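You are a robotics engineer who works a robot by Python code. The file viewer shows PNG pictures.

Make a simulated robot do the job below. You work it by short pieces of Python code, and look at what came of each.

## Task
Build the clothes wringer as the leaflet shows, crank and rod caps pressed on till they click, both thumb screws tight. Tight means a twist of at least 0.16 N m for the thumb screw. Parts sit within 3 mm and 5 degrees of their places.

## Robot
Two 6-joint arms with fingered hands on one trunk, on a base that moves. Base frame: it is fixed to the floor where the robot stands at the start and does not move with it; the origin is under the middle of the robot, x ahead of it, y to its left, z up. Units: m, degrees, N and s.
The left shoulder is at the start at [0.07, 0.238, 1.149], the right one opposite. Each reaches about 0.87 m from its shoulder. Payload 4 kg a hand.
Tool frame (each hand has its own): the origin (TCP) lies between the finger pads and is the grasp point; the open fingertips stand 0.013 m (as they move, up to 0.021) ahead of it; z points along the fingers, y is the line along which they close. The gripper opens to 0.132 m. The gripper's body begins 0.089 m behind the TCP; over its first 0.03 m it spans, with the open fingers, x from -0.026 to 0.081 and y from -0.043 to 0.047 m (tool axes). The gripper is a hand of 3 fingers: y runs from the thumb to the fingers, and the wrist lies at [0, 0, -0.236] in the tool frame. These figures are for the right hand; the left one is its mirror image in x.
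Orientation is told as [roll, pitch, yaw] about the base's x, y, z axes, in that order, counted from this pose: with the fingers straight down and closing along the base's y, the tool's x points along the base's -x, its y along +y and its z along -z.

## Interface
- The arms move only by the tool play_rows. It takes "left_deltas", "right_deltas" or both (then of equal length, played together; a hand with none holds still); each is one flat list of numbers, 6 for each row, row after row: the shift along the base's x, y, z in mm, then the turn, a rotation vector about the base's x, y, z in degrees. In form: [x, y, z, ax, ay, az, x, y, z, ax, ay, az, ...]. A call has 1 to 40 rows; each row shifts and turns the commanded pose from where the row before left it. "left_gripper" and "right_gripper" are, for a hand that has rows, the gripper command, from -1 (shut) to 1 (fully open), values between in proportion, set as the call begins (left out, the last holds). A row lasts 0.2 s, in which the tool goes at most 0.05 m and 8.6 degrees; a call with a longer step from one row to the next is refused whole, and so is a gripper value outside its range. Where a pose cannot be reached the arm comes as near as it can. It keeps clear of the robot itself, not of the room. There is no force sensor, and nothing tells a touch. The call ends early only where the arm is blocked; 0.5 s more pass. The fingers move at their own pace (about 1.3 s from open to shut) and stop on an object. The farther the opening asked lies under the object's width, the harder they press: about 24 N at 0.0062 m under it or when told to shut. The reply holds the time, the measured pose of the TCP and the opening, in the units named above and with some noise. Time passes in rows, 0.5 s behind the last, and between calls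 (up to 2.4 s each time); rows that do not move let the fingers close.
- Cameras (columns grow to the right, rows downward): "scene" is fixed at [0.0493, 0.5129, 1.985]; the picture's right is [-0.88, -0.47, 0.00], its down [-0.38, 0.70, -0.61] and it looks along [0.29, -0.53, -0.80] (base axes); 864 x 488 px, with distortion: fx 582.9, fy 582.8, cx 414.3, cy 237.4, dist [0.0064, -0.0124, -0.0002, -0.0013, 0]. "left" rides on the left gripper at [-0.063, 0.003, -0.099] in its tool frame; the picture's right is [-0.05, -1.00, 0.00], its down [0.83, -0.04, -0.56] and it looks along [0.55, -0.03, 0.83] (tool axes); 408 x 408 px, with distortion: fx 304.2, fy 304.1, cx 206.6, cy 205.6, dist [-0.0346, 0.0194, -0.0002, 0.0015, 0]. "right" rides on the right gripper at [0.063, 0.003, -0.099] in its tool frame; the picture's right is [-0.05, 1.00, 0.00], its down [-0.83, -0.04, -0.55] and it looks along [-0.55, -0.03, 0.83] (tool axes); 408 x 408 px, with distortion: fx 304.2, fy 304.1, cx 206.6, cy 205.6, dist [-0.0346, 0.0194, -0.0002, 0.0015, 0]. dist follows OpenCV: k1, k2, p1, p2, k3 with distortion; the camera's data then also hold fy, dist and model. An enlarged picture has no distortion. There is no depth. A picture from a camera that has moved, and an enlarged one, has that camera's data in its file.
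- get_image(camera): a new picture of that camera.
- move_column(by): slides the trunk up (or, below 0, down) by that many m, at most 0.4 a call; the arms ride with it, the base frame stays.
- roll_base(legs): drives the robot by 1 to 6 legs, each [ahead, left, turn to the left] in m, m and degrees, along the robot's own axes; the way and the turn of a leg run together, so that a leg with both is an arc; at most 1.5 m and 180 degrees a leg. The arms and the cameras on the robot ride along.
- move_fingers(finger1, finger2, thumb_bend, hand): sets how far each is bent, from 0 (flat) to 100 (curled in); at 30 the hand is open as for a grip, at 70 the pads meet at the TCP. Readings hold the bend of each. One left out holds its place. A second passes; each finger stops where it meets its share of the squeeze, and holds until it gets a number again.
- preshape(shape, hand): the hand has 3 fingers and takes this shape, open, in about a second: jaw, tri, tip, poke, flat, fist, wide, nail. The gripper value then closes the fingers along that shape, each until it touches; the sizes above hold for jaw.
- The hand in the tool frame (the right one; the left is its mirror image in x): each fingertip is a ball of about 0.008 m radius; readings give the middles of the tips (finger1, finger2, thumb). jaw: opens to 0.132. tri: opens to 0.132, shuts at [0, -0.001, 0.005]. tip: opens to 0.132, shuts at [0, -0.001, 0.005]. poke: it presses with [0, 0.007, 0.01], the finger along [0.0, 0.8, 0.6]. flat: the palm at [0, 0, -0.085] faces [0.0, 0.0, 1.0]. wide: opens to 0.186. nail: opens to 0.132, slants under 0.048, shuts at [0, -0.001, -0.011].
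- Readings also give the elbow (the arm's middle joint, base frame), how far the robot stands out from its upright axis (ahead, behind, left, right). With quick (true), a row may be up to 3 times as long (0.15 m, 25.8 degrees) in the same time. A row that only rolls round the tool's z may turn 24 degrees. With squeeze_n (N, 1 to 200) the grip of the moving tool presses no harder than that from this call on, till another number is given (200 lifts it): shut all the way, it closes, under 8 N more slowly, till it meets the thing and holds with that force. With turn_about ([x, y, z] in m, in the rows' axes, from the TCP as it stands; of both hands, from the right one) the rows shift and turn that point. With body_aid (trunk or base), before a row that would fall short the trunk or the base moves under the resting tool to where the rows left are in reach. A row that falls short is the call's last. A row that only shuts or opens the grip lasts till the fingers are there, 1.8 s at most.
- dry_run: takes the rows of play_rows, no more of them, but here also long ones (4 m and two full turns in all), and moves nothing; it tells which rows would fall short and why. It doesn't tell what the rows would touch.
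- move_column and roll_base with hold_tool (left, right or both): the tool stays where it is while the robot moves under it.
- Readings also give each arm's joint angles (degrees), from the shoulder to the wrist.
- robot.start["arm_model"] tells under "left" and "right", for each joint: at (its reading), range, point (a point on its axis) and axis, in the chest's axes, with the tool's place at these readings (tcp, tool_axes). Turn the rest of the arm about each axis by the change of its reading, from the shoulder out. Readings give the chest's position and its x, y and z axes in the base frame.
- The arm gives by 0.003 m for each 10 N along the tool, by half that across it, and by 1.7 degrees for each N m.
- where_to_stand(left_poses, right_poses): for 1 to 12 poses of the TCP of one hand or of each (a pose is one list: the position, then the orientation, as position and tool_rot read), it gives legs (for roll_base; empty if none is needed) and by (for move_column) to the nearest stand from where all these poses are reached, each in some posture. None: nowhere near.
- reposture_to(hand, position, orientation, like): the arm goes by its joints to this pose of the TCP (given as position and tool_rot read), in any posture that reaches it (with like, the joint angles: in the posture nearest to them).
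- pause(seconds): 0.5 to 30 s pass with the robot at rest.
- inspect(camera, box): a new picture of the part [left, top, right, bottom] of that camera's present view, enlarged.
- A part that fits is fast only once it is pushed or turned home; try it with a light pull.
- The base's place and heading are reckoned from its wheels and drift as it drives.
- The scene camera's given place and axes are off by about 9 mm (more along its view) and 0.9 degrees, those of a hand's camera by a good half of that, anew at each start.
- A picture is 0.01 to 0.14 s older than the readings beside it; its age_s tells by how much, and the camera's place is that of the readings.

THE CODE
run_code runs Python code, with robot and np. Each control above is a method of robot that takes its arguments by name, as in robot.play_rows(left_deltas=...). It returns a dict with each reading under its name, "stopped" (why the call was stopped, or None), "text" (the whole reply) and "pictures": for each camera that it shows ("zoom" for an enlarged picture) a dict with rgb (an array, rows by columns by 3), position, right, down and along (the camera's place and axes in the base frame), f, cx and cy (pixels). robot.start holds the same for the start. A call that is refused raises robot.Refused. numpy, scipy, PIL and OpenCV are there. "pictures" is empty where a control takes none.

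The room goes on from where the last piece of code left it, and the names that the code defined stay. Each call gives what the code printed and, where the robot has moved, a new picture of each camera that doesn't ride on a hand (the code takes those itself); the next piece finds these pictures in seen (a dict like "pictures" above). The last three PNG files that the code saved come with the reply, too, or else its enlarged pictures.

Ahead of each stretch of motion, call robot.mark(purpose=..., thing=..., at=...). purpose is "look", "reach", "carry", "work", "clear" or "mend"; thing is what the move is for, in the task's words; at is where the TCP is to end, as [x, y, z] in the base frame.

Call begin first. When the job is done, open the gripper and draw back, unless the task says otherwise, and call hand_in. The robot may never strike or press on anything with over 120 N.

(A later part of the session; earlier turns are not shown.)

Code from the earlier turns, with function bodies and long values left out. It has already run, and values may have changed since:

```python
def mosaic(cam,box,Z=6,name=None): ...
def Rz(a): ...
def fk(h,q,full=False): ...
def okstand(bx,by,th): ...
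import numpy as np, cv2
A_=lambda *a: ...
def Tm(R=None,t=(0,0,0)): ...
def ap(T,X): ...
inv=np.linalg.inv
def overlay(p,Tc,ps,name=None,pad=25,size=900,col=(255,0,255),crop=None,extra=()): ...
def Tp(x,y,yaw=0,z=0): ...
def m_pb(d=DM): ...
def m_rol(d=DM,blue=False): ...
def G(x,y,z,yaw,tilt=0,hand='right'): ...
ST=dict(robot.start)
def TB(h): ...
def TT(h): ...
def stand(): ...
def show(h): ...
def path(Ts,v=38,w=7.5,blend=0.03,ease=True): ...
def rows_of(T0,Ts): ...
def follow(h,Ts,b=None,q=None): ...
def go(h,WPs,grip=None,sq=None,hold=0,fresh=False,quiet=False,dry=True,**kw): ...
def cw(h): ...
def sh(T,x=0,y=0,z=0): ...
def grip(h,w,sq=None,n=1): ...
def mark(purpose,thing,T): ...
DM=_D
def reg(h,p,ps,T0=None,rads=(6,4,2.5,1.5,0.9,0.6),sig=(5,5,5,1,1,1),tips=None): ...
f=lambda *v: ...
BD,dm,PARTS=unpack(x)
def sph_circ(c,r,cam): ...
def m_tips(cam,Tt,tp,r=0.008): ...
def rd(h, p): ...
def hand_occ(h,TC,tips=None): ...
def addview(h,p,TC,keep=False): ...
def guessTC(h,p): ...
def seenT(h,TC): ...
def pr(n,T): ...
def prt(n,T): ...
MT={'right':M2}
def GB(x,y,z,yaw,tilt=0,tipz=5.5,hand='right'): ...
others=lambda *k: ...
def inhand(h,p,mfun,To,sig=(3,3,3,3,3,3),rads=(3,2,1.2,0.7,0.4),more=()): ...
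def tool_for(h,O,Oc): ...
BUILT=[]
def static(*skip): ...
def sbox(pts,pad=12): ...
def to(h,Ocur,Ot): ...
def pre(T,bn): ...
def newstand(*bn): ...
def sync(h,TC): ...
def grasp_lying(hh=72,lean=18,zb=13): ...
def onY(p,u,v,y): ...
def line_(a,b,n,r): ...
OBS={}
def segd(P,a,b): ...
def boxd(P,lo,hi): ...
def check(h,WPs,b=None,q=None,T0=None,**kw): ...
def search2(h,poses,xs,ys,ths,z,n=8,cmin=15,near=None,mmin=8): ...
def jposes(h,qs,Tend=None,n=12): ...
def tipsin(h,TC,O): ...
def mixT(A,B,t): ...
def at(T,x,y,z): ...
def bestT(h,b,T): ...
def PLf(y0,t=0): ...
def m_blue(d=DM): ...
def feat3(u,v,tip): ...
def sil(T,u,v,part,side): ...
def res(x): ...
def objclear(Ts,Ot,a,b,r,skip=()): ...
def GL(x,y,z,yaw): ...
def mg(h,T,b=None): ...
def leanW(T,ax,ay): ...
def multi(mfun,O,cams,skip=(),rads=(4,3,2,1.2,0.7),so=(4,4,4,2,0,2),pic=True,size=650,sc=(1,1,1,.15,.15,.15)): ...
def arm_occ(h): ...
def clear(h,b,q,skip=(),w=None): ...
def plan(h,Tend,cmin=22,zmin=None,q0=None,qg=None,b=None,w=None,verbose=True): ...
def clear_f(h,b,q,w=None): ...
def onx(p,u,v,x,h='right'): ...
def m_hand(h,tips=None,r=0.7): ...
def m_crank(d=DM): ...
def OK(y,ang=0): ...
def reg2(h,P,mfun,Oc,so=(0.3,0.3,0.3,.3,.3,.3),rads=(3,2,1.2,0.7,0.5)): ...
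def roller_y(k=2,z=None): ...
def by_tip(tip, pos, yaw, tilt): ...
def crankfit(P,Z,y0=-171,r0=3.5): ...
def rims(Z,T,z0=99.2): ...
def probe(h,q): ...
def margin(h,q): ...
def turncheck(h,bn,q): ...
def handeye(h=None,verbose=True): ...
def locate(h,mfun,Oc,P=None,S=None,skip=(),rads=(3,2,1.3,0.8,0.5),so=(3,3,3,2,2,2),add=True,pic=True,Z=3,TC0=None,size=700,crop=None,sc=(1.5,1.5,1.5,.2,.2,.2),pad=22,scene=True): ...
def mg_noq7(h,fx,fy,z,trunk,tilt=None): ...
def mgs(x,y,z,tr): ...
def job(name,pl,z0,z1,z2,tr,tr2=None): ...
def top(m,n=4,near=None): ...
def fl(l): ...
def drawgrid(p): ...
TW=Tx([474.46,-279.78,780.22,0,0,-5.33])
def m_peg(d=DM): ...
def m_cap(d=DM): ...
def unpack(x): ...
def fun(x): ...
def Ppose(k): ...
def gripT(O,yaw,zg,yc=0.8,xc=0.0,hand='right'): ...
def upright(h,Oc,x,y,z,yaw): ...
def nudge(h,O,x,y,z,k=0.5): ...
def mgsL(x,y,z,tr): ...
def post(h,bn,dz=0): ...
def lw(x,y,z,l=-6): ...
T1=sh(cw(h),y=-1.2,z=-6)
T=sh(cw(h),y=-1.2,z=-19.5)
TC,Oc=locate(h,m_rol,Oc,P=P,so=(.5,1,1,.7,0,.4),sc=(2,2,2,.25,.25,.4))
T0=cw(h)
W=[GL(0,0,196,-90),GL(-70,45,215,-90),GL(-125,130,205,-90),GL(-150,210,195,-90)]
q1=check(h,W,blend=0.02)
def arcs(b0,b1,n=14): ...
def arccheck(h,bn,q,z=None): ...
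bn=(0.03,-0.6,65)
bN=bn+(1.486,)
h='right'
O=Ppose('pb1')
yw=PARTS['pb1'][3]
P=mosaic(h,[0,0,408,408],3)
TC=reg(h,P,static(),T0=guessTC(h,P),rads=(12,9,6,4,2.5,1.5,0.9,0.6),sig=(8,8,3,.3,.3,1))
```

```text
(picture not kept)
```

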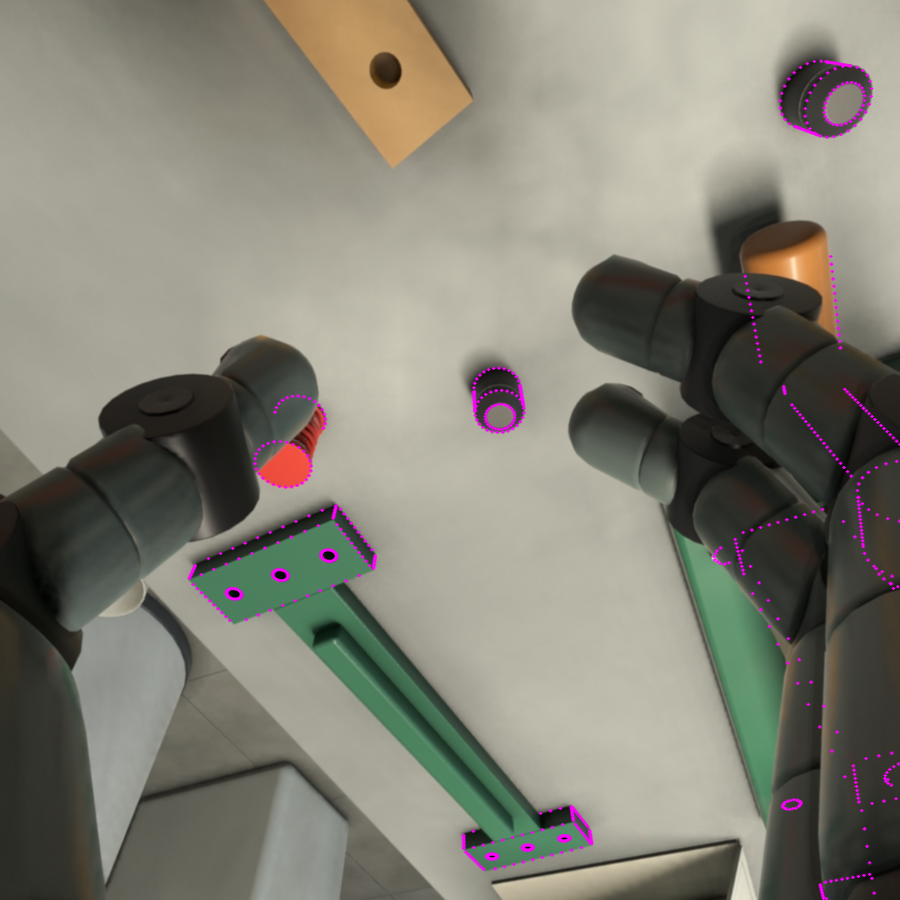

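```python
addview(h,P,TC);sync(h,TC)
O=Ppose('pb1');Tg=gripT(O,yw,21,yc=-1.0)
W=[G(185,-385,95,15),sh(Tg,z=45),sh(Tg,z=30)]
check(h,W,w=8.3)
go(h,W,w=8.3,blend=0.015)
P=mosaic(h,[0,0,408,408],3)
TC,Oc=locate(h,m_pb,inv(guessTC(h,P))@O,P=P,skip=('pb1',),so=(1,1,.3,.2,.2,1),sc=(2,2,2,.2,.2,.3))
print(tipsin(h,TC,TC@Oc))
```

```text
TW [ 471.38 -275.51  780.22   -5.12] res [0.0, -0.0, -0.29, -0.09, 0.04, -0.0]
rows 14 min margin 17 at row 3 [-49, 65, 0, 99, 56, -45, -51] max step 7 end q [-34, 52, 0, 52, 85, -41, -39] clearance ((94, 'fingers', 'crank'), 0)
t 213.2 right W pos [ 249.5 -483.3   51.6] rot [ -0.3  -0.2 -28.5] grip 44.5 bend [57.0, 57.0, 56.0] q [-34, 53, 0, 53, 84, -41, -37] trunk 1.486
   meas-cmd [-2.12  1.55  0.58 -0.36 -0.03 -0.18]
fit n,med px: [(128, 0.84), (111, 0.13)]
cam [ 1.77  1.35  0.49 -0.01  0.05  0.03] sd [0.86 0.58 1.81 0.18 0.19 0.25] 
obj [-2.06 -1.37  0.25  0.03  0.06 -0.14] sd [0.09 0.09 0.18 0.19 0.16 0.11]
OBJECT [ 250.93 -485.09    0.62] [  0.08   0.05 -28.44]
TW [ 470.62 -275.48  780.18   -5.18] res [-0.52, 0.6, -0.37, -0.06, -0.01, 0.05]
[[-12.   31.1  46.4]
 [ 11.8  31.7  46.9]
 [ -0.1 -29.4  48.1]]
at 213 s; pictures: scene, o.png
```

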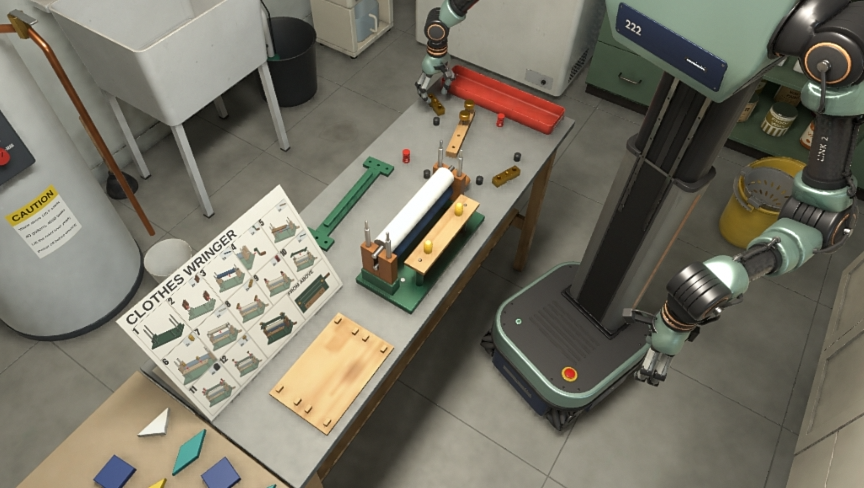

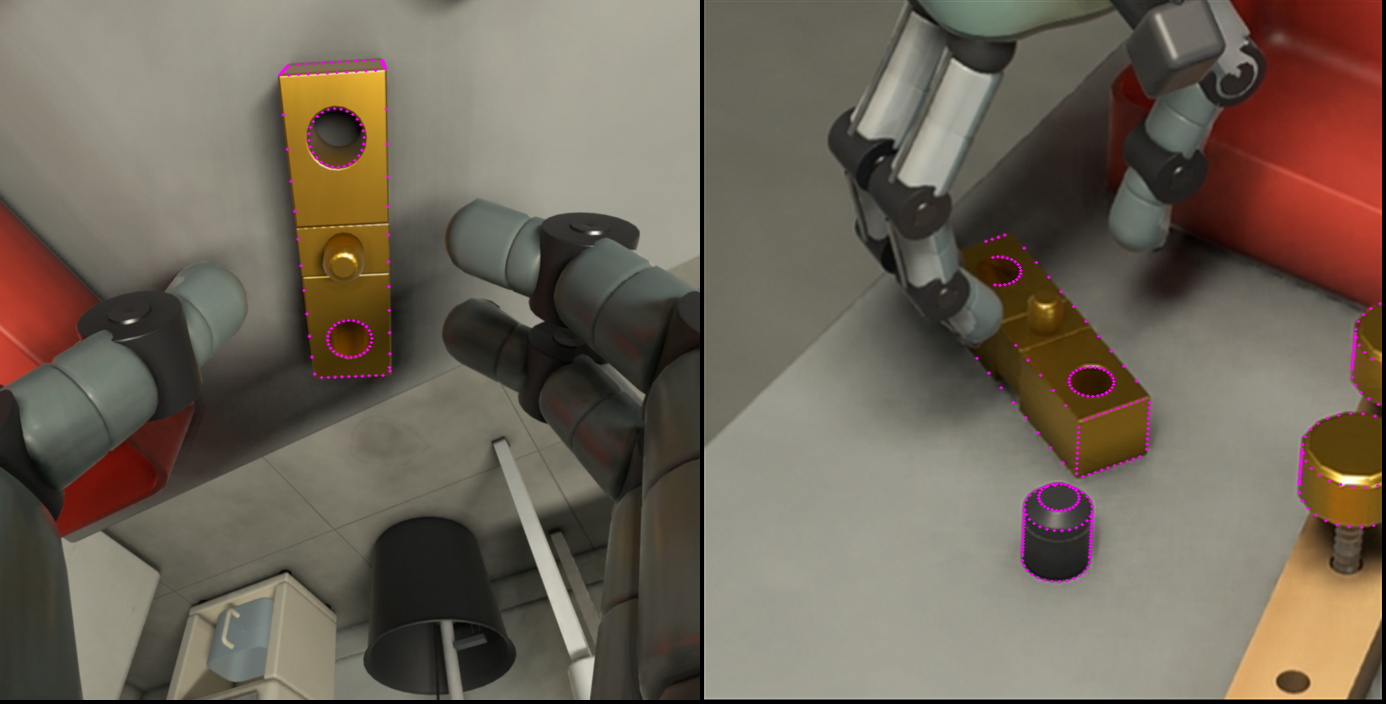

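```python
O=TC@Oc;sync(h,TC);Tg=gripT(O,np.degrees(np.arctan2(O[1,0],O[0,0])),20,yc=-0.8)
go(h,[Tg],v=14)
P=mosaic(h,[0,0,408,408],3)
TC,Oc=locate(h,m_pb,inv(guessTC(h,P))@O,P=P,skip=('pb1',),so=(2,2,2,.3,.3,1),sc=(2,2,2,.2,.2,.3),add=False)
tp=tipsin(h,TC,TC@Oc);print(tp);pr('in tool',MT[h]@Oc)
```

```text
t 214.4 right W pos [ 249.5 -484.3   20.6] rot [ -0.1   0.4 -28.5] grip 44.5 bend [57.0, 57.0, 56.0] q [-23, 47, 0, 38, 83, -43, -49] trunk 1.486
   meas-cmd [-1.81  0.11  0.    0.1   0.4  -0.08]
fit n,med px: [(128, 0.78), (126, 0.22)]
cam [ 2.71  1.27  0.67 -0.07  0.03  0.11] sd [0.81 0.54 1.79 0.18 0.19 0.24] 
obj [-1.18 -3.   -0.75 -0.04  0.31  0.22] sd [0.08 0.09 0.15 0.24 0.15 0.09]
OBJECT [ 251.25 -485.59    0.08] [  0.12   0.28 -28.29]
[[-12.1  32.1  14.5]
 [ 11.7  32.6  14.9]
 [ -0.5 -28.5  15.9]]
in tool [-0.35 -2.58 20.12] [-179.9     0.06  179.75]
at 214 s; pictures: scene, o.png
```

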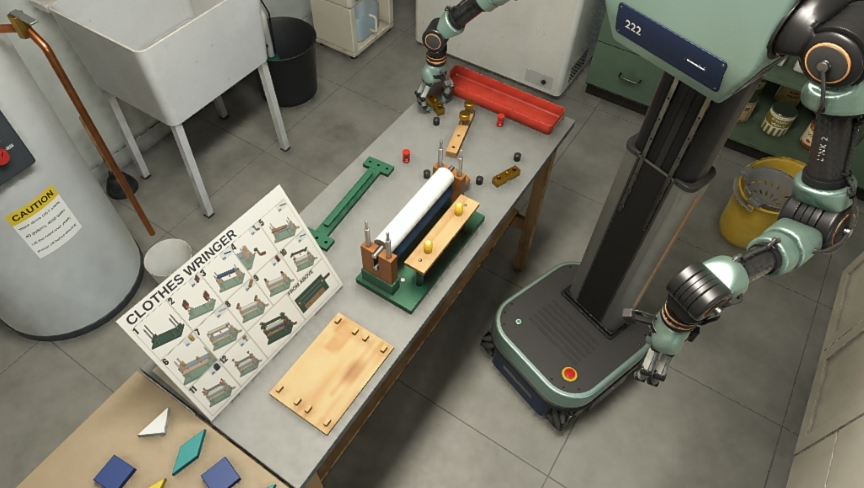

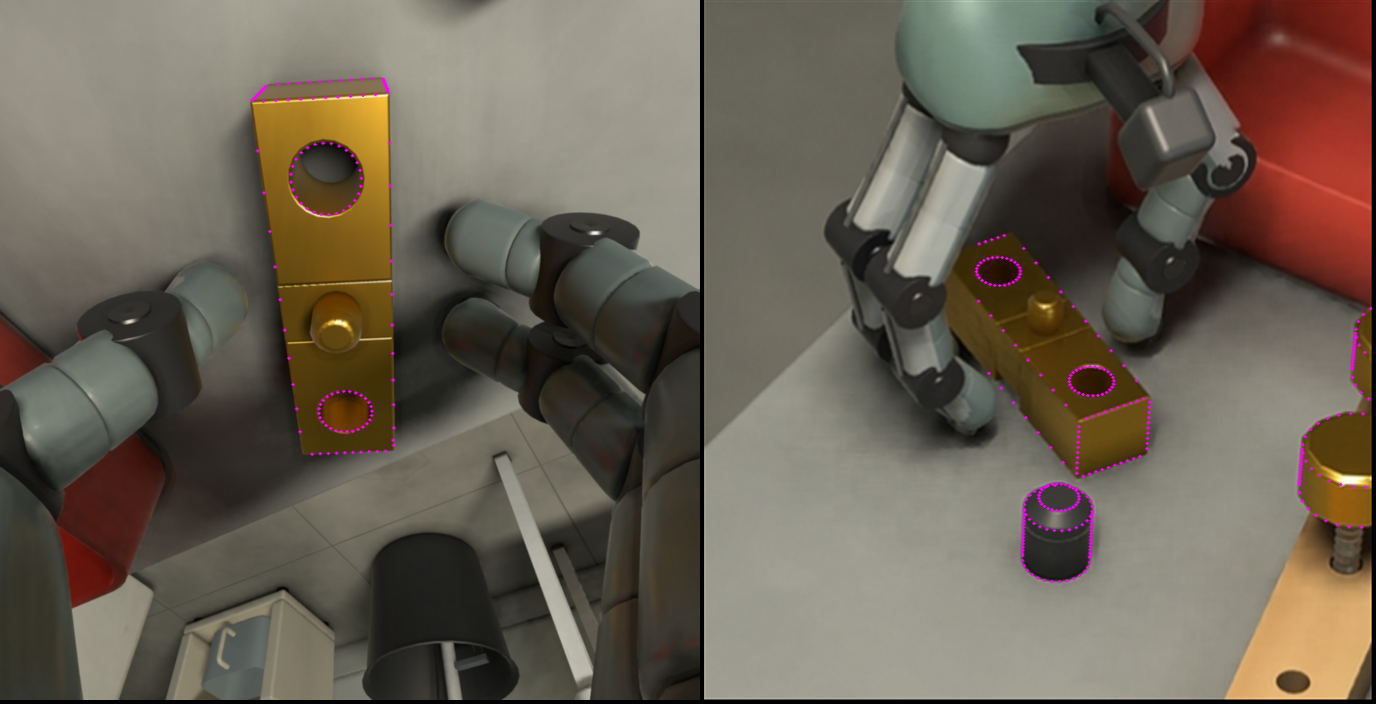

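```python
grip(h,0,20)
del PARTS['pb1']
DM['ph']=6.75;DM['pW']=23.8;DM['pL']=83.8
mark('carry','brass pressure block',G(0,150,184,0))
go(h,[sh(cw(h),z=30)],v=14)
P=mosaic(h,[0,0,408,408],3)
TC,Oc=locate(h,m_pb,Oc,P=P,so=(2,2,2,3,3,2),sc=(2,2,2,.2,.2,.3),add=False)
tp=tipsin(h,TC,TC@Oc);print(tp);pr('in tool',MT[h]@Oc)
```

```text
t 216.0 right W pos [ 250.5 -483.6   19.8] rot [ -0.1   0.4 -28.5] grip 18.5 bend [65.0, 65.0, 63.0] q [-23, 47, 0, 38, 83, -43, -49] trunk 1.486
   tips [[12.1, 16.1, 4.7], [-11.7, 16.2, 5.0], [0.8, -18.8, 3.9]]
t 217.2 right W pos [ 251.1 -485.3   48. ] rot [ -0.1   0.4 -28.5] grip 18.5 bend [65.0, 65.0, 63.0] q [-34, 52, 0, 51, 85, -42, -40] trunk 1.486
   meas-cmd [-0.21 -0.95 -2.6   0.1   0.4  -0.08]
fit n,med px: [(127, 0.49), (107, 0.33)]
cam [ 1.15  0.87  0.31 -0.01  0.03 -0.01] sd [0.83 0.56 1.79 0.18 0.19 0.26] 
obj [ 0.58  0.43  0.42 -0.42 -0.37  0.14] sd [0.08 0.13 0.14 0.38 0.16 0.1 ]
OBJECT [ 251.73 -486.82   28.87] [ -0.36  -0.07 -28.12]
[[-12.8  18.3  15.2]
 [ 11.   18.2  14.7]
 [ -1.7 -16.7  15.7]]
in tool [-0.92 -2.15 19.7 ] [179.68   0.44 179.61]
at 217 s; pictures: scene, o.png
```

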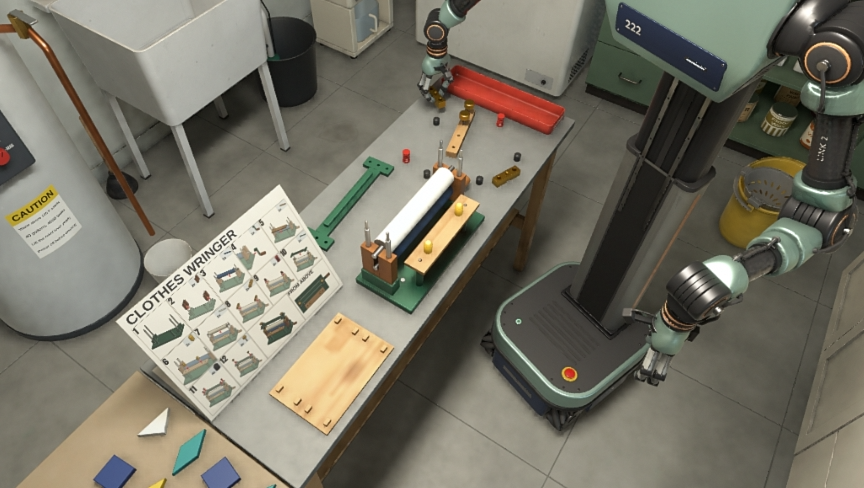

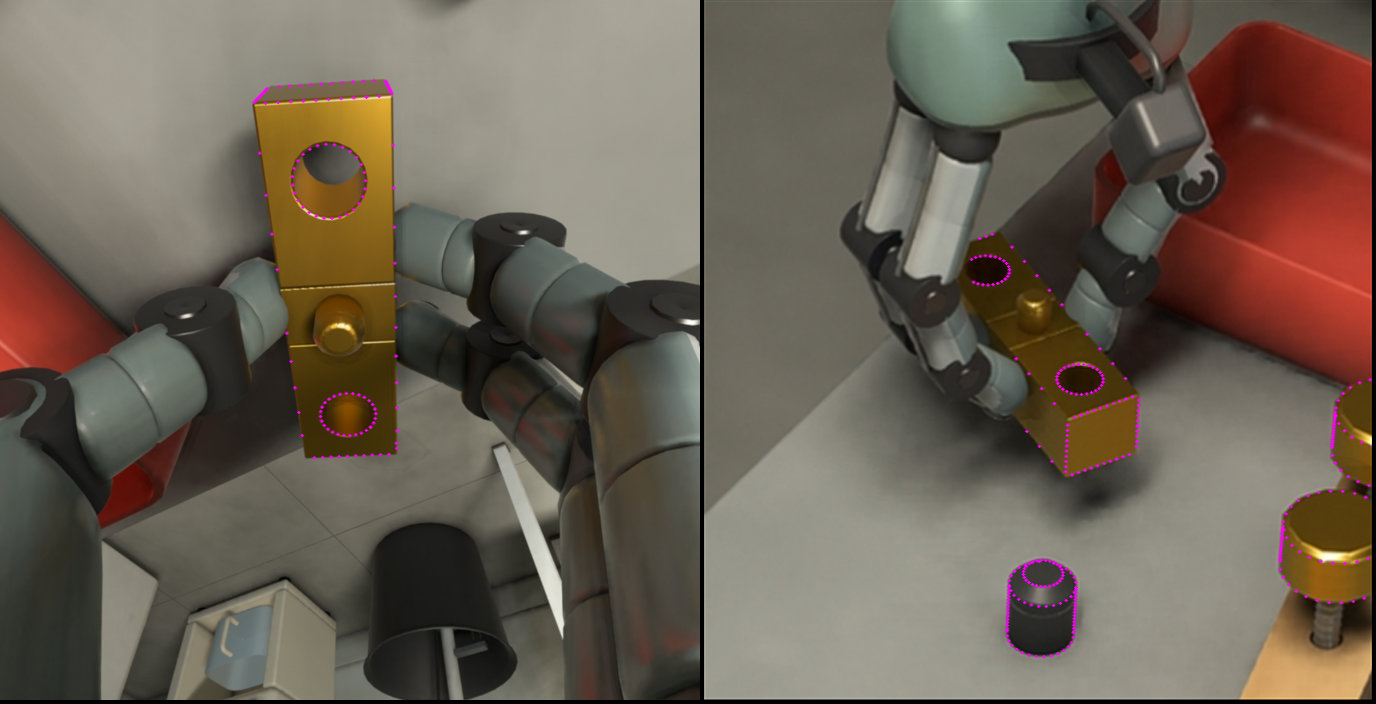

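```python
Th=tool_for(h,Tp(0,150,0,246),Oc);prt('Th',Th)
W=[G(240,-440,85,-25),G(205,-250,160,-15),G(150,-50,235,-7),G(70,100,278,0),sh(Th,z=12),Th]
q1=check(h,W,v=42,blend=0.025)
Ts=path([TB(h)]+[TW@T for T in W],v=42,blend=0.025);Ot=MT[h]@Oc
print(objclear(Ts,Ot,(-34,0,10),(34,0,10),17));print([round(f[0]) for f in follow(h,Ts)])
print(robot.dry_run(right_deltas=rows_of(TB(h),Ts))['text'])
```

```text
Th [ -0.76 152.05 265.72] [ 0.32  0.44 -0.39]
rows 20 min margin 10 at row 15 [30, 12, 0, 75, 11, -105, -21] max step 11 end q [41, -3, 0, 58, -2, -98, -18] clearance ((17, 'fingers', 'rods'), 19)
[(278, 'crank'), (254, 'crank'), (230, 'crank'), (209, 'crank'), (193, 'crank'), (169, 'blkR'), (142, 'blkR'), (117, 'blkR'), (99, 'blkR'), (92, 'blkR'), (91, 'rods'), (100, 'rods'), (97, 'white'), (89, 'white'), (85, 'white'), (74, 'rods'), (44, 'rods'), (24, 'rods'), (11, 'rods'), (0, 'rods')]
[30, 24, 24, 25, 29, 34, 40, 43, 36, 29, 23, 18, 14, 12, 10, 10, 11, 12, 14, 15]
every row is in reach
right fingertips at the last pose, as now bent (base frame): [[0.473, -0.107, 1.042], [0.497, -0.109, 1.042], [0.482, -0.142, 1.043]]
at 217 s; pictures: scene
```

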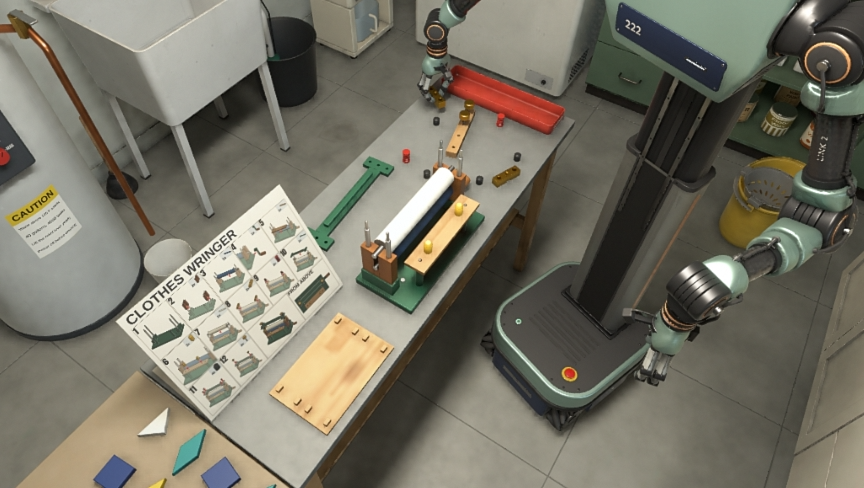

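```python
W[-1]=sh(Th,z=1);W[-2]=sh(Th,z=14)
go(h,W,v=42,blend=0.025)
P=mosaic(h,[0,0,408,408],3)
TC,Oc=locate(h,m_pb,Oc,P=P,so=(.7,.7,.7,1,1,.7),sc=(3,3,2,.25,.25,.4),rads=(5,3,2,1.3,.8,.5),pad=30);pr('in tool',MT[h]@Oc)
```

```text
t 222.1 right W pos [ -1.8 153.  265.3] rot [ 0.2  0.6 -0.5] grip 18.4 bend [65.0, 65.0, 63.0] q [40, -2, 0, 60, -1, -100, -18] trunk 1.486
   meas-cmd [-1.08  0.99 -1.39 -0.11  0.16 -0.13]
fit n,med px: [(230, 0.58), (80, 0.31)]
cam [ 2.64  0.32 -0.34  0.    0.02 -0.27] sd [0.45 0.22 0.5  0.08 0.11 0.08] 
obj [ 0.21 -0.06 -0.35 -0.21  0.22  0.02] sd [0.08 0.13 0.14 0.38 0.17 0.1 ]
OBJECT [ -0.17 152.95 245.45] [-0.48  0.4   0.21]
TW [ 470.45 -276.14  780.17   -5.17] res [-0.07, 1.9, -0.46, 0.13, 0.01, -0.23]
in tool [-1.14 -2.16 20.04] [179.47   0.22 179.58]
at 222 s; pictures: scene, o.png
```

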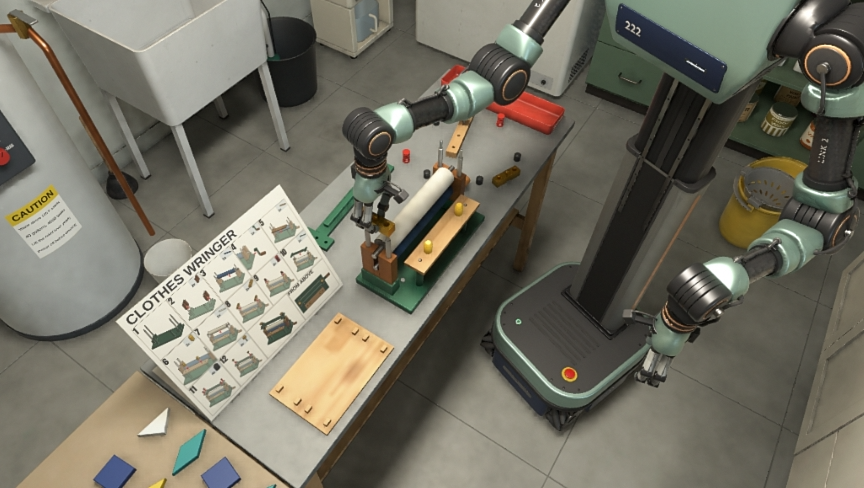

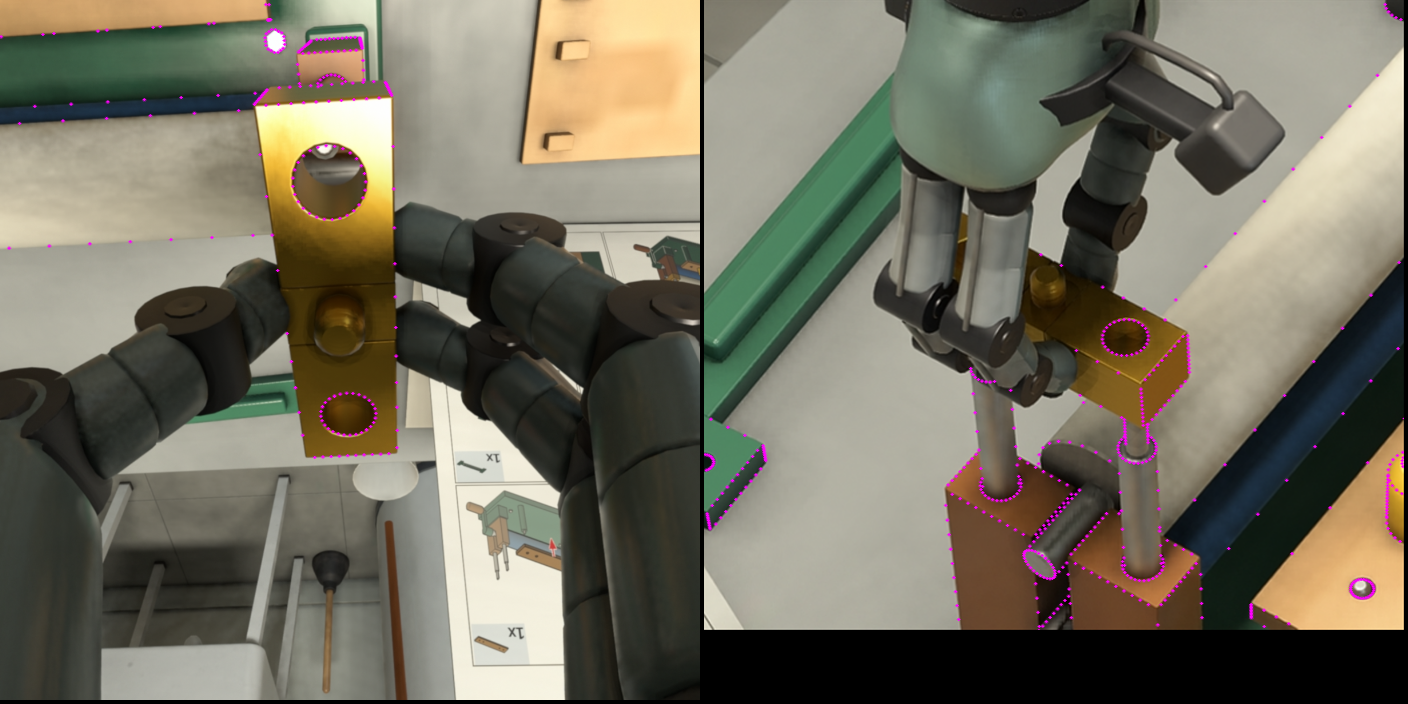

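```python
O=TC@Oc
T1=to(h,O,Tp(0,150.2,0,241));T2=to(h,O,Tp(0,150.2,0,216))
go(h,[T1,T2],v=8,blend=0.002)
P=mosaic(h,[0,0,408,408],3)
TC,Oc=locate(h,m_pb,Oc,P=P,so=(.4,.4,.4,.5,.5,.4),sc=(2,2,2,.2,.2,.3),pad=30);pr('in tool',MT[h]@Oc)
```

```text
t 223.4 right W pos [ -1.5 149.5 235.6] rot [ 0.9  0.  -0.4] grip 18.4 bend [65.0, 65.0, 63.0] q [38, -2, 0, 58, -1, -95, -18] trunk 1.486
   meas-cmd [-0.93 -0.28 -1.64  0.1  -0.05  0.17]
fit n,med px: [(232, 0.73), (80, 0.33)]
cam [ 0.93  0.89 -1.6   0.02  0.01 -0.17] sd [0.39 0.22 0.41 0.08 0.1  0.08] 
obj [-0.14  0.07  0.17  0.14  0.2  -0.09] sd [0.07 0.11 0.13 0.31 0.15 0.09]
OBJECT [ -0.38 148.16 217.32] [0.48 0.06 0.11]
TW [ 470.48 -276.48  780.17   -5.18] res [0.07, 0.58, -1.78, 0.08, 0.02, -0.13]
in tool [-1.   -2.09 19.84] [179.61   0.01 179.66]
at 223 s; pictures: scene, o.png
```

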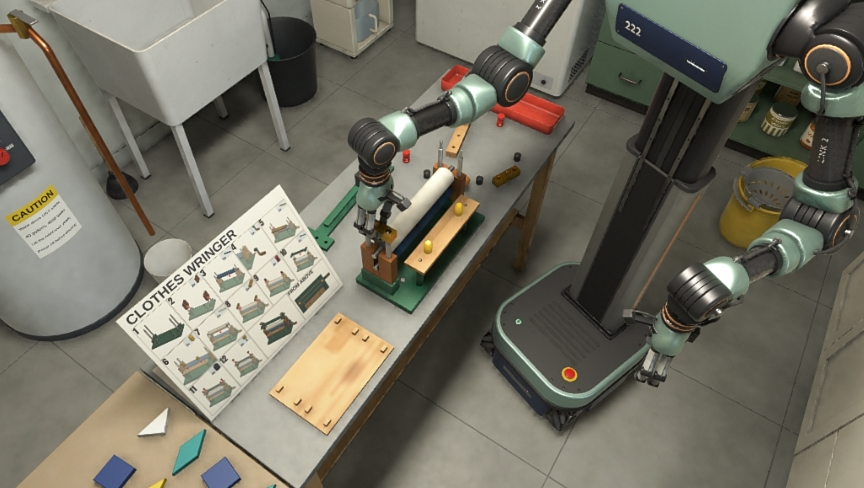

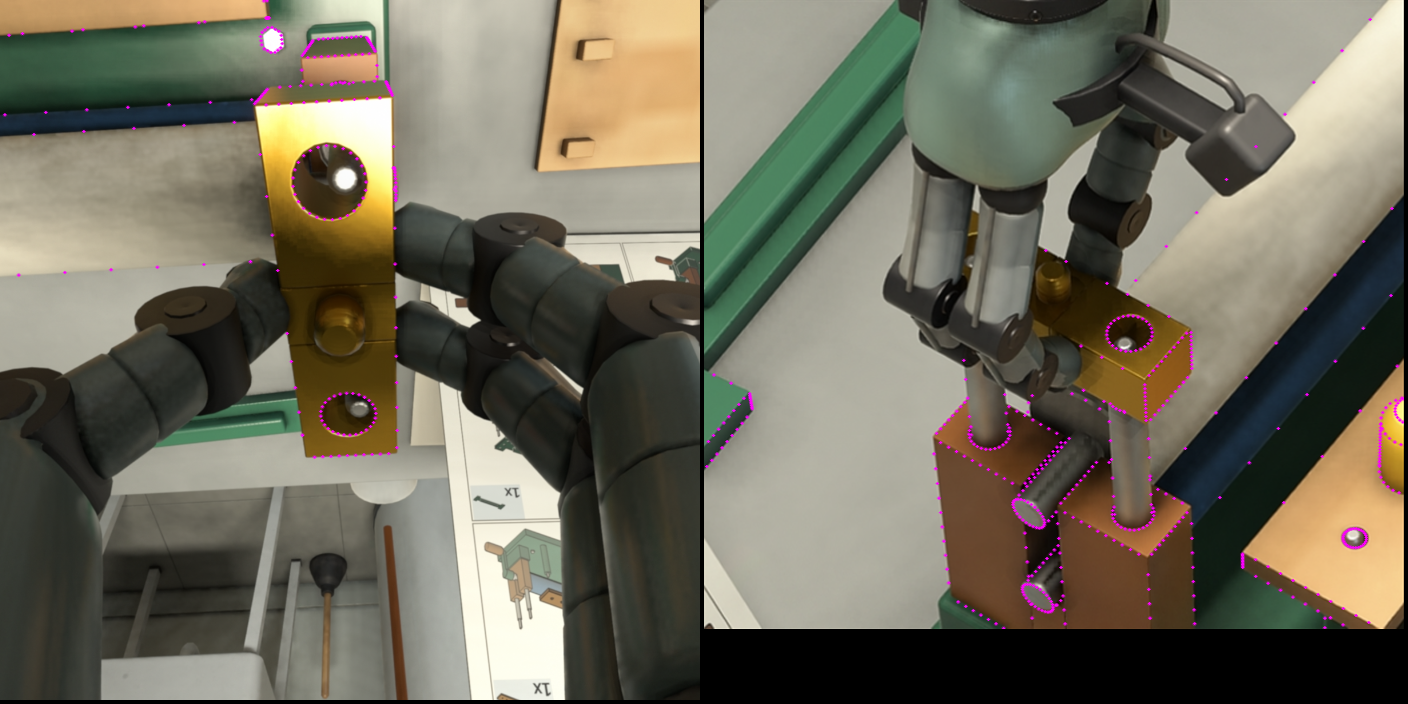

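```python
go(h,[sh(cw(h),x=0.2,y=2.3,z=-3.5)],v=4)
P=mosaic(h,[0,0,408,408],3)
TC,Oc=locate(h,m_pb,Oc,P=P,so=(.4,.4,.4,.5,.5,.4),sc=(2,2,2,.2,.2,.3),pad=30,crop=[400,100,800,850])
```

```text
t 224.3 right W pos [ -1.9 150.4 231.5] rot [ 0.9  0.  -0.4] grip 18.4 bend [65.0, 65.0, 63.0] q [38, -2, 0, 56, -1, -94, -18] trunk 1.486
   meas-cmd [-1.38 -2.   -2.24  0.1  -0.05  0.17]
fit n,med px: [(213, 0.64), (78, 0.34)]
cam [ 0.97  1.7  -0.74  0.05 -0.04 -0.19] sd [0.4  0.22 0.42 0.08 0.11 0.08] 
obj [ 0.07 -0.02 -0.08  0.03 -0.06  0.12] sd [0.08 0.12 0.14 0.34 0.16 0.09]
OBJECT [ -0.03 149.88 212.93] [ 0.42 -0.01  0.21]
TW [ 470.27 -276.72  780.15   -5.18] res [-0.74, 0.54, -1.5, 0.14, 0.05, -0.13]
at 224 s; pictures: scene, o.png
```

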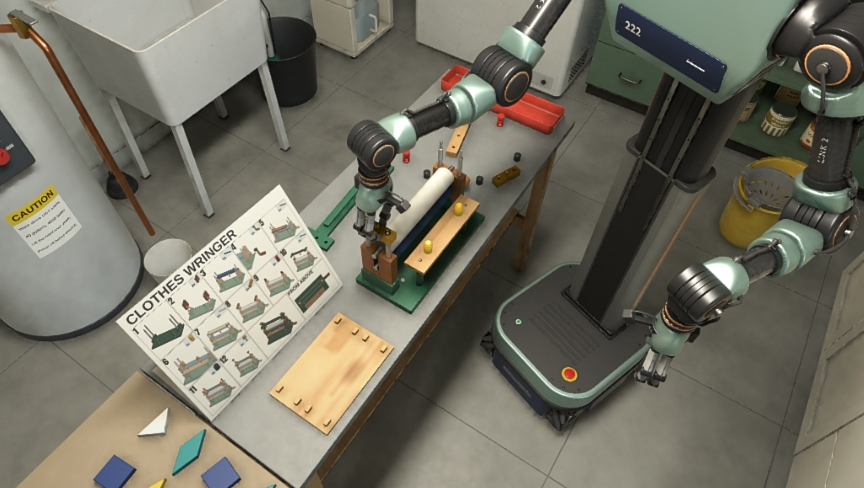

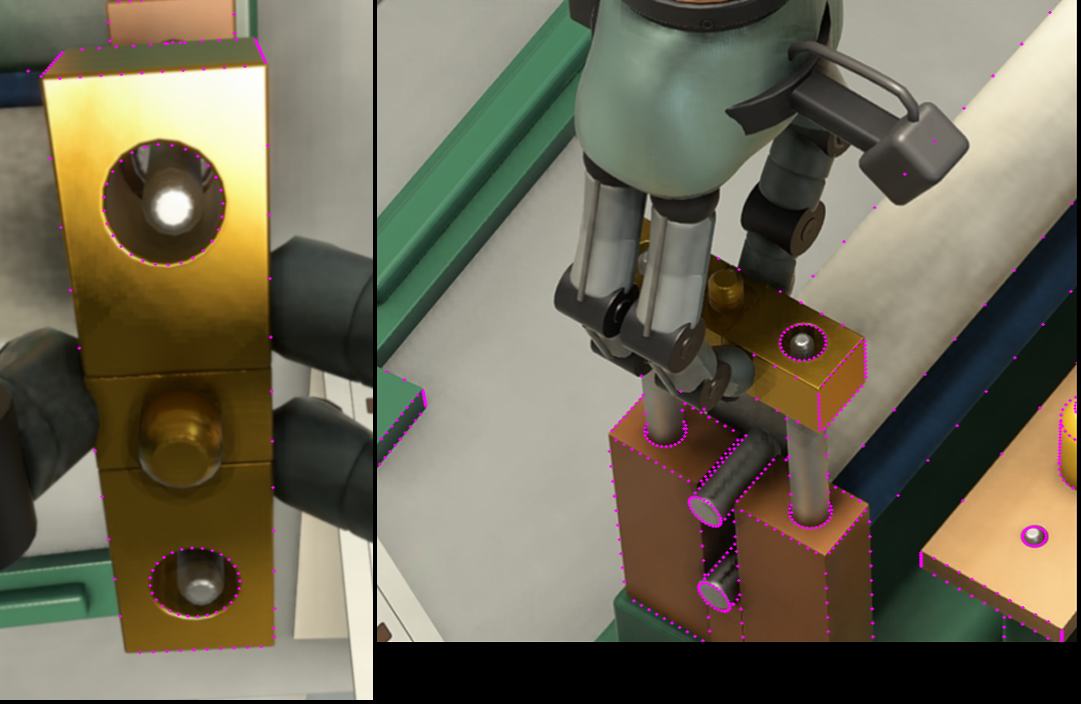

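```python
T0=cw(h)
go(h,[sh(T0,y=0.9,z=-1),sh(T0,y=0.9,z=-10)],v=3,blend=0.0005)
P=mosaic(h,[0,0,408,408],3)
TC,Oc=locate(h,m_pb,Oc,P=P,so=(.6,.6,1.5,1.5,1.5,.4),sc=(2,2,2,.2,.2,.3),pad=30,crop=[400,100,800,850]);pr('in tool',MT[h]@Oc)
```

```text
t 225.6 right W pos [ -1.1 152.2 221.8] rot [ 0.9  0.  -0.4] grip 18.5 bend [65.0, 65.0, 63.0] q [39, -2, 0, 54, -1, -92, -18] trunk 1.486
   meas-cmd [-0.82 -1.34 -1.94  0.1  -0.05  0.17]
fit n,med px: [(233, 0.6), (76, 0.4)]
cam [-0.03 -0.18 -0.56  0.06 -0.04 -0.15] sd [0.13 0.22 0.26 0.05 0.05 0.07] 
obj [ 0.04 -0.15 -0.06 -0.35 -0.07 -0.02] sd [0.09 0.14 0.15 0.42 0.18 0.1 ]
OBJECT [ -0.07 150.62 201.98] [ 0.12 -0.02  0.14]
TW [ 470.39 -276.69  780.15   -5.2 ] res [0.4, -0.06, -0.3, 0.11, 0.06, -0.08]
in tool [-1.13 -2.26 19.95] [179.28   0.14 179.54]
at 226 s; pictures: scene, o.png
```

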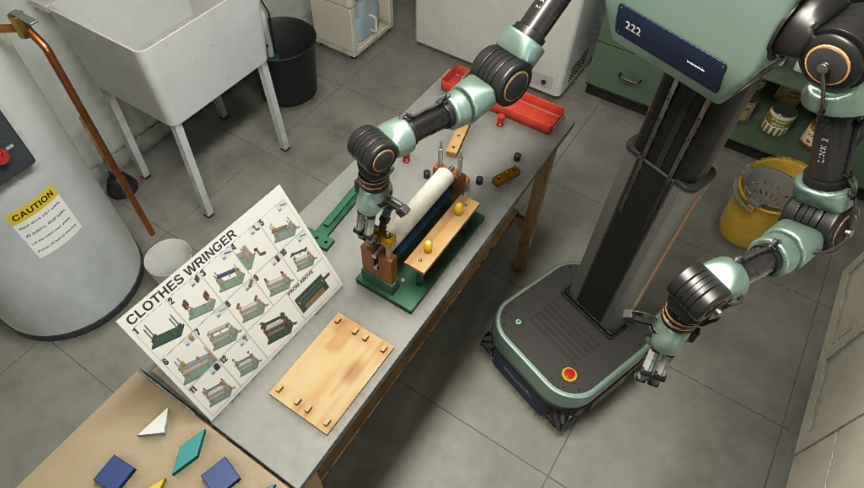

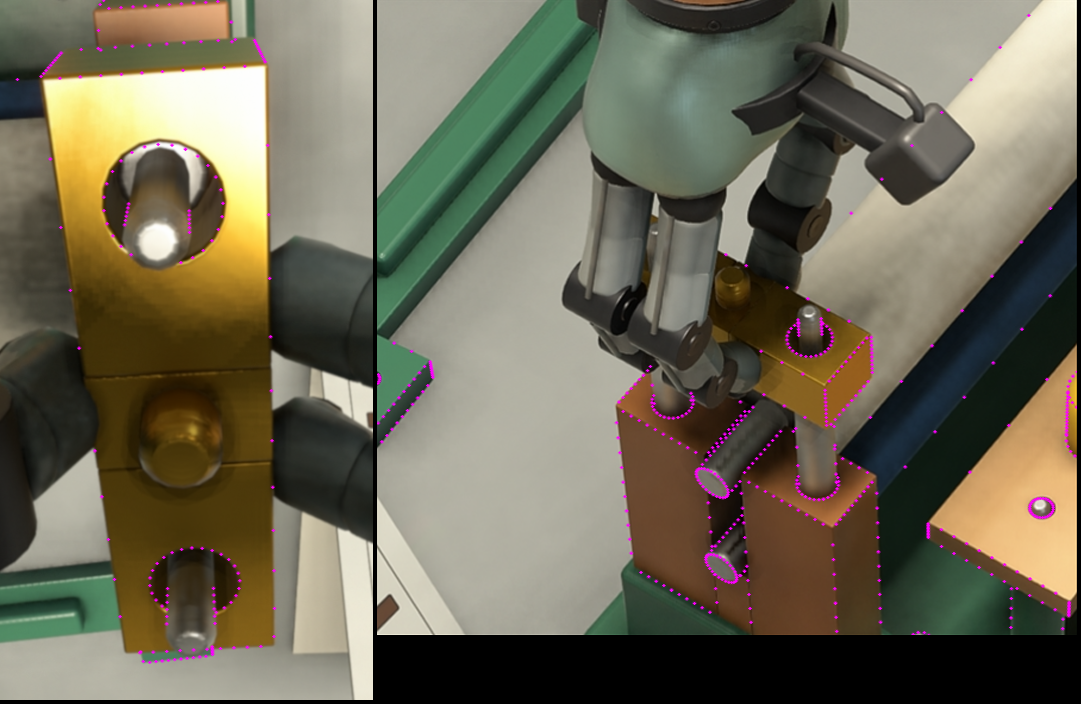

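```python
T0=cw(h)
go(h,[sh(T0,z=-37)],v=10)
P=mosaic(h,[0,0,408,408],3)
TC,Oc=locate(h,m_pb,Oc,P=P,so=(.6,.6,1.5,1.5,1.5,.4),sc=(2,2,2,.2,.2,.3),pad=30,pic=False)
print(tipsin(h,TC,np.eye(4)))
grip(h,36,n=2)
P=mosaic(h,[0,0,408,408],3)
TC,Oc=locate(h,m_pb,inv(guessTC(h,P))@Tp(0,150.3,0,151),P=P,so=(1,1,3,1.5,1.5,1),sc=(2,2,2,.2,.2,.3),pad=30,rads=(4,3,2,1.3,.8,.5))
```

```text
t 226.9 right W pos [ -1.5 152.4 184.7] rot [ 0.9  0.  -0.4] grip 18.5 bend [65.0, 65.0, 63.0] q [40, -2, 0, 45, -1, -84, -18] trunk 1.486
   meas-cmd [-1.04 -1.16 -2.04  0.1  -0.05  0.17]
fit n,med px: [(302, 0.74), (68, 0.38)]
cam [ 0.14  0.54 -0.2   0.13 -0.06 -0.01] sd [0.06 0.11 0.17 0.05 0.04 0.05] 
obj [-0.26  0.42  0.15  0.89  0.56 -0.19] sd [0.07 0.17 0.16 0.49 0.18 0.1 ]
OBJECT [  0.06 151.04 165.3 ] [ 1.04  0.59 -0.11]
TW [ 470.37 -276.69  780.15   -5.19] res [-0.08, 0.01, -0.33, 0.05, 0.13, 0.02]
[[-12.7 168.8 180.7]
 [ 11.1 168.8 180.3]
 [ -1.7 133.8 180.9]]
t 228.3 right W pos [ -1.8 152.5 184.8] rot [ 1.   0.  -0.4] grip 35.3 bend [59.0, 59.0, 59.0] q [40, -2, 0, 45, -1, -84, -18] trunk 1.486
   tips [[12.3, 25.7, 5.4], [-11.7, 26.0, 4.5], [0.0, -27.2, 4.7]]
fit n,med px: [(352, 0.96), (72, 0.35)]
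cam [ 0.22 -0.02 -0.04  0.05 -0.01  0.05] sd [0.06 0.1  0.14 0.04 0.03 0.05] 
obj [-0.94  0.24 -0.73  2.28  1.4  -0.67] sd [0.12 0.12 0.21 0.38 0.27 0.1 ]
OBJECT [ -1.08 150.77 150.24] [ 2.29  1.46 -0.69]
TW [ 470.38 -276.73  780.15   -5.19] res [0.1, 0.17, 0.03, -0.02, 0.05, 0.04]
at 228 s; pictures: scene, n.png, o.png
```

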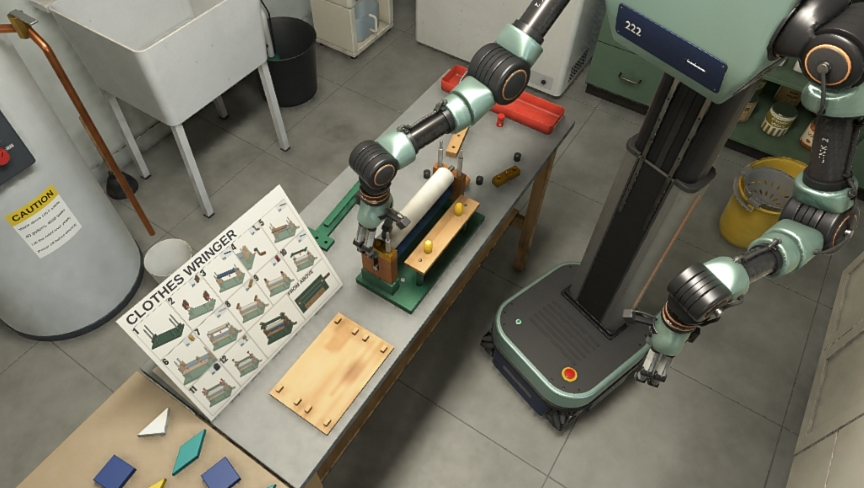

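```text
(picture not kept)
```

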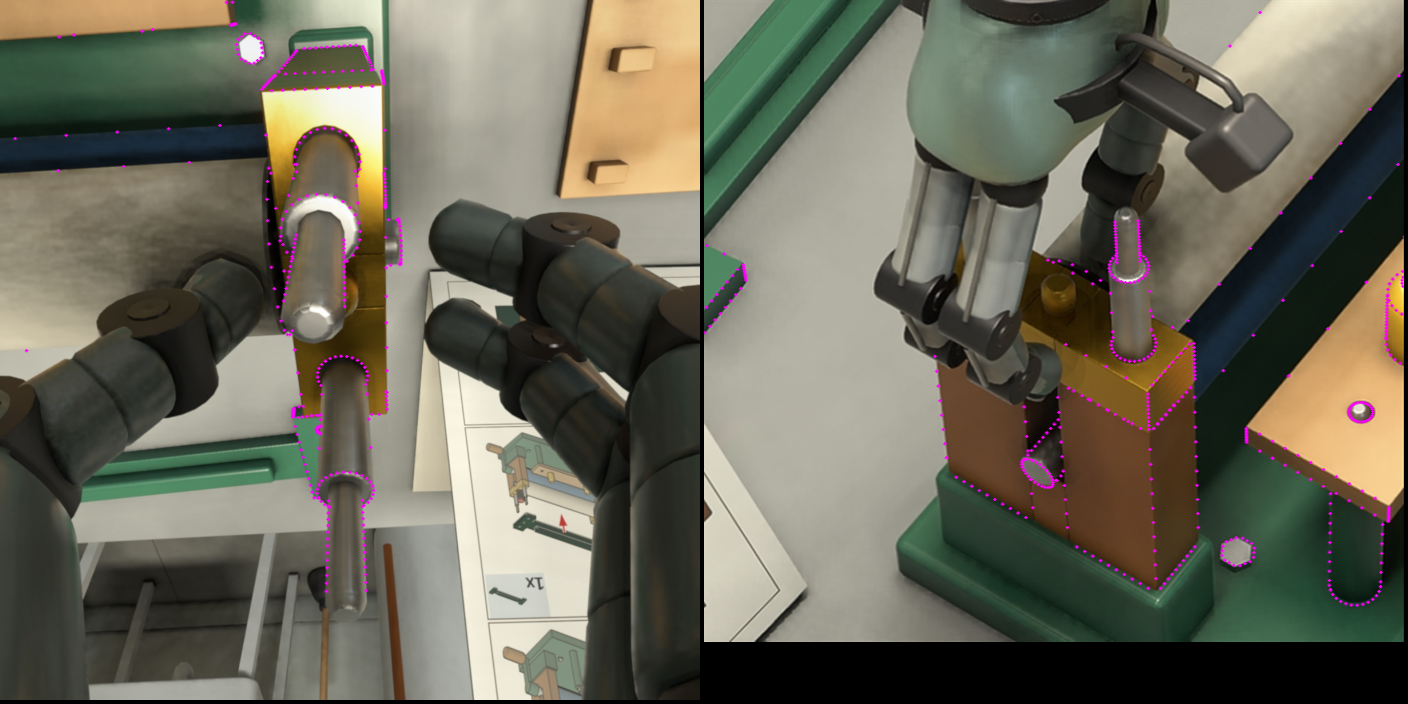

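```python
BUILT.append((m_pb,Tp(-0.3,150.6,0,150.3)))
OBS['pbL']=np.array([[x,150,160,12] for x in np.linspace(-32,32,7)],float)
O=Ppose('pb2');yw=PARTS['pb2'][3]
def pm(b,Ts): return [(round(bestT(h,b,T)[0]),None if bestT(h,b,T)[1] is None else np.round(bestT(h,b,T)[1])[[0,1,3,5,6]].astype(int).tolist()) for T in Ts]
for bn in [(-0.19,-0.8,75),(-0.15,-0.76,72),(-0.17,-0.7,65)]:
    bN=bn+(1.486,);print(bn)
    print(pm(bN,[gripT(O,yw,20),gripT(O,yw,80),G(0,-150,270,0),G(0,-150,183,0)]))
    print(pm(bN,[gripT(Ppose('spr2'),y_,z_) for y_ in (0,) for z_ in (30,90)]+[gripT(Ppose('cap4'),0,20),gripT(Ppose('cap2'),0,20)]))
```

```text
(-0.19, -0.8, 75)
[(39, [-5, 30, 62, -62, -94]), (45, [-12, 37, 79, -70, -86]), (19, [31, 35, 60, -96, -27]), (27, [34, 30, 42, -81, -32])]
[(35, [-22, 47, 50, -46, -50]), (27, [-39, 60, 69, -43, -37]), (45, [-20, 36, 71, -55, -24]), (20, [16, 29, 35, -58, -38])]
(-0.15, -0.76, 72)
[(36, [-12, 27, 73, -63, -90]), (43, [-18, 34, 88, -71, -83]), (14, [22, 34, 77, -101, -20]), (27, [22, 29, 63, -88, -25])]
[(34, [-32, 47, 62, -43, -43]), (18, [-48, 61, 78, -38, -30]), (40, [-26, 34, 79, -55, -20]), (36, [4, 27, 55, -63, -30])]
(-0.17, -0.7, 65)
[(36, [-11, 27, 72, -63, -98]), (43, [-17, 34, 87, -71, -90]), (13, [23, 31, 78, -102, -26]), (26, [23, 26, 64, -89, -31])]
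[(39, [-23, 47, 54, -46, -56]), (27, [-39, 59, 72, -43, -43]), (42, [-24, 35, 76, -55, -29]), (35, [5, 26, 53, -63, -37])]
at 228 s; pictures: none, as the robot has not moved
```

```python
T0=cw(h);T1=sh(T0,z=84)
q1=check(h,[T1]);bn=(-0.185,-0.75,70);bN=bn+(1.486,);arccheck(h,bn,q1)
mark('clear','brass pressure block',T1)
go(h,[T1],v=30,grip=44)
Tg=gripT(O,yw,20,yc=-0.5)
mark('reach','brass pressure block',Tg)
newstand(*bn);show(h)
P=mosaic(h,[0,0,408,408],3);TC=reg(h,P,static(),T0=guessTC(h,P),rads=(12,9,6,4,2.5,1.5,0.9,0.6),sig=(8,8,3,.3,.3,1));overlay(P,TC,static(),'o.png',size=800,crop=[0,0,1224,1224]);prt('seen',seenT(h,TC));prt('read',TT(h))
W=[G(-170,-200,160,45),sh(Tg,z=50),sh(Tg,z=30)];check(h,W,w=8.3,v=45)
```

```text
rows 4 min margin 14 at row 1 [39, -2, 0, 53, -2, -92, -18] max step 6 end q [40, -3, 0, 60, -2, -99, -18] clearance ((14, 'fingers', 'rods'), 0)
arc clearance (19, 'fingers', 'rods') legs ok True min x -0.19
[[0, 154, 271], [-39, 133, 271], [-77, 111, 271], [-115, 90, 271], [-152, 67, 271], [-190, 44, 271], [-227, 21, 271], [-245, 9, 271]]
t 229.6 right W pos [ -0.2 152.7 268.4] rot [ 1.   0.  -0.4] grip 43.4 bend [57.0, 57.0, 57.0] q [39, -2, 0, 62, -1, -100, -18] trunk 1.486
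   meas-cmd [ 0.24 -0.85 -2.34  0.2  -0.05  0.17]
base [-0.1857, -0.7438, 69.7]
t 232.0 right W pos [-241.9   12.4  270.7] rot [0.8 0.1 4. ] grip 43.4 bend [57.0, 57.0, 57.0] q [39, -2, 0, 62, -1, -100, -18] trunk 1.486
fit n,med px: [(440, 0.73)]
reg [-2.65  1.45 -0.49  0.06 -0.11  0.03] sd [0.32 0.3  0.31 0.04 0.05 0.04]
seen [-241.05    9.44  271.46] [0.8  0.19 3.91]
read [-241.89   12.4   270.75] [0.8  0.1  3.99]
rows 12 min margin 13 at row 2 [23, 4, 0, 79, 4, -102, -37] max step 8 end q [-12, 32, 0, 76, 34, -67, -92] clearance ((85, 'fingers', 'board'), 5)
at 232 s; pictures: scene, o.png
```

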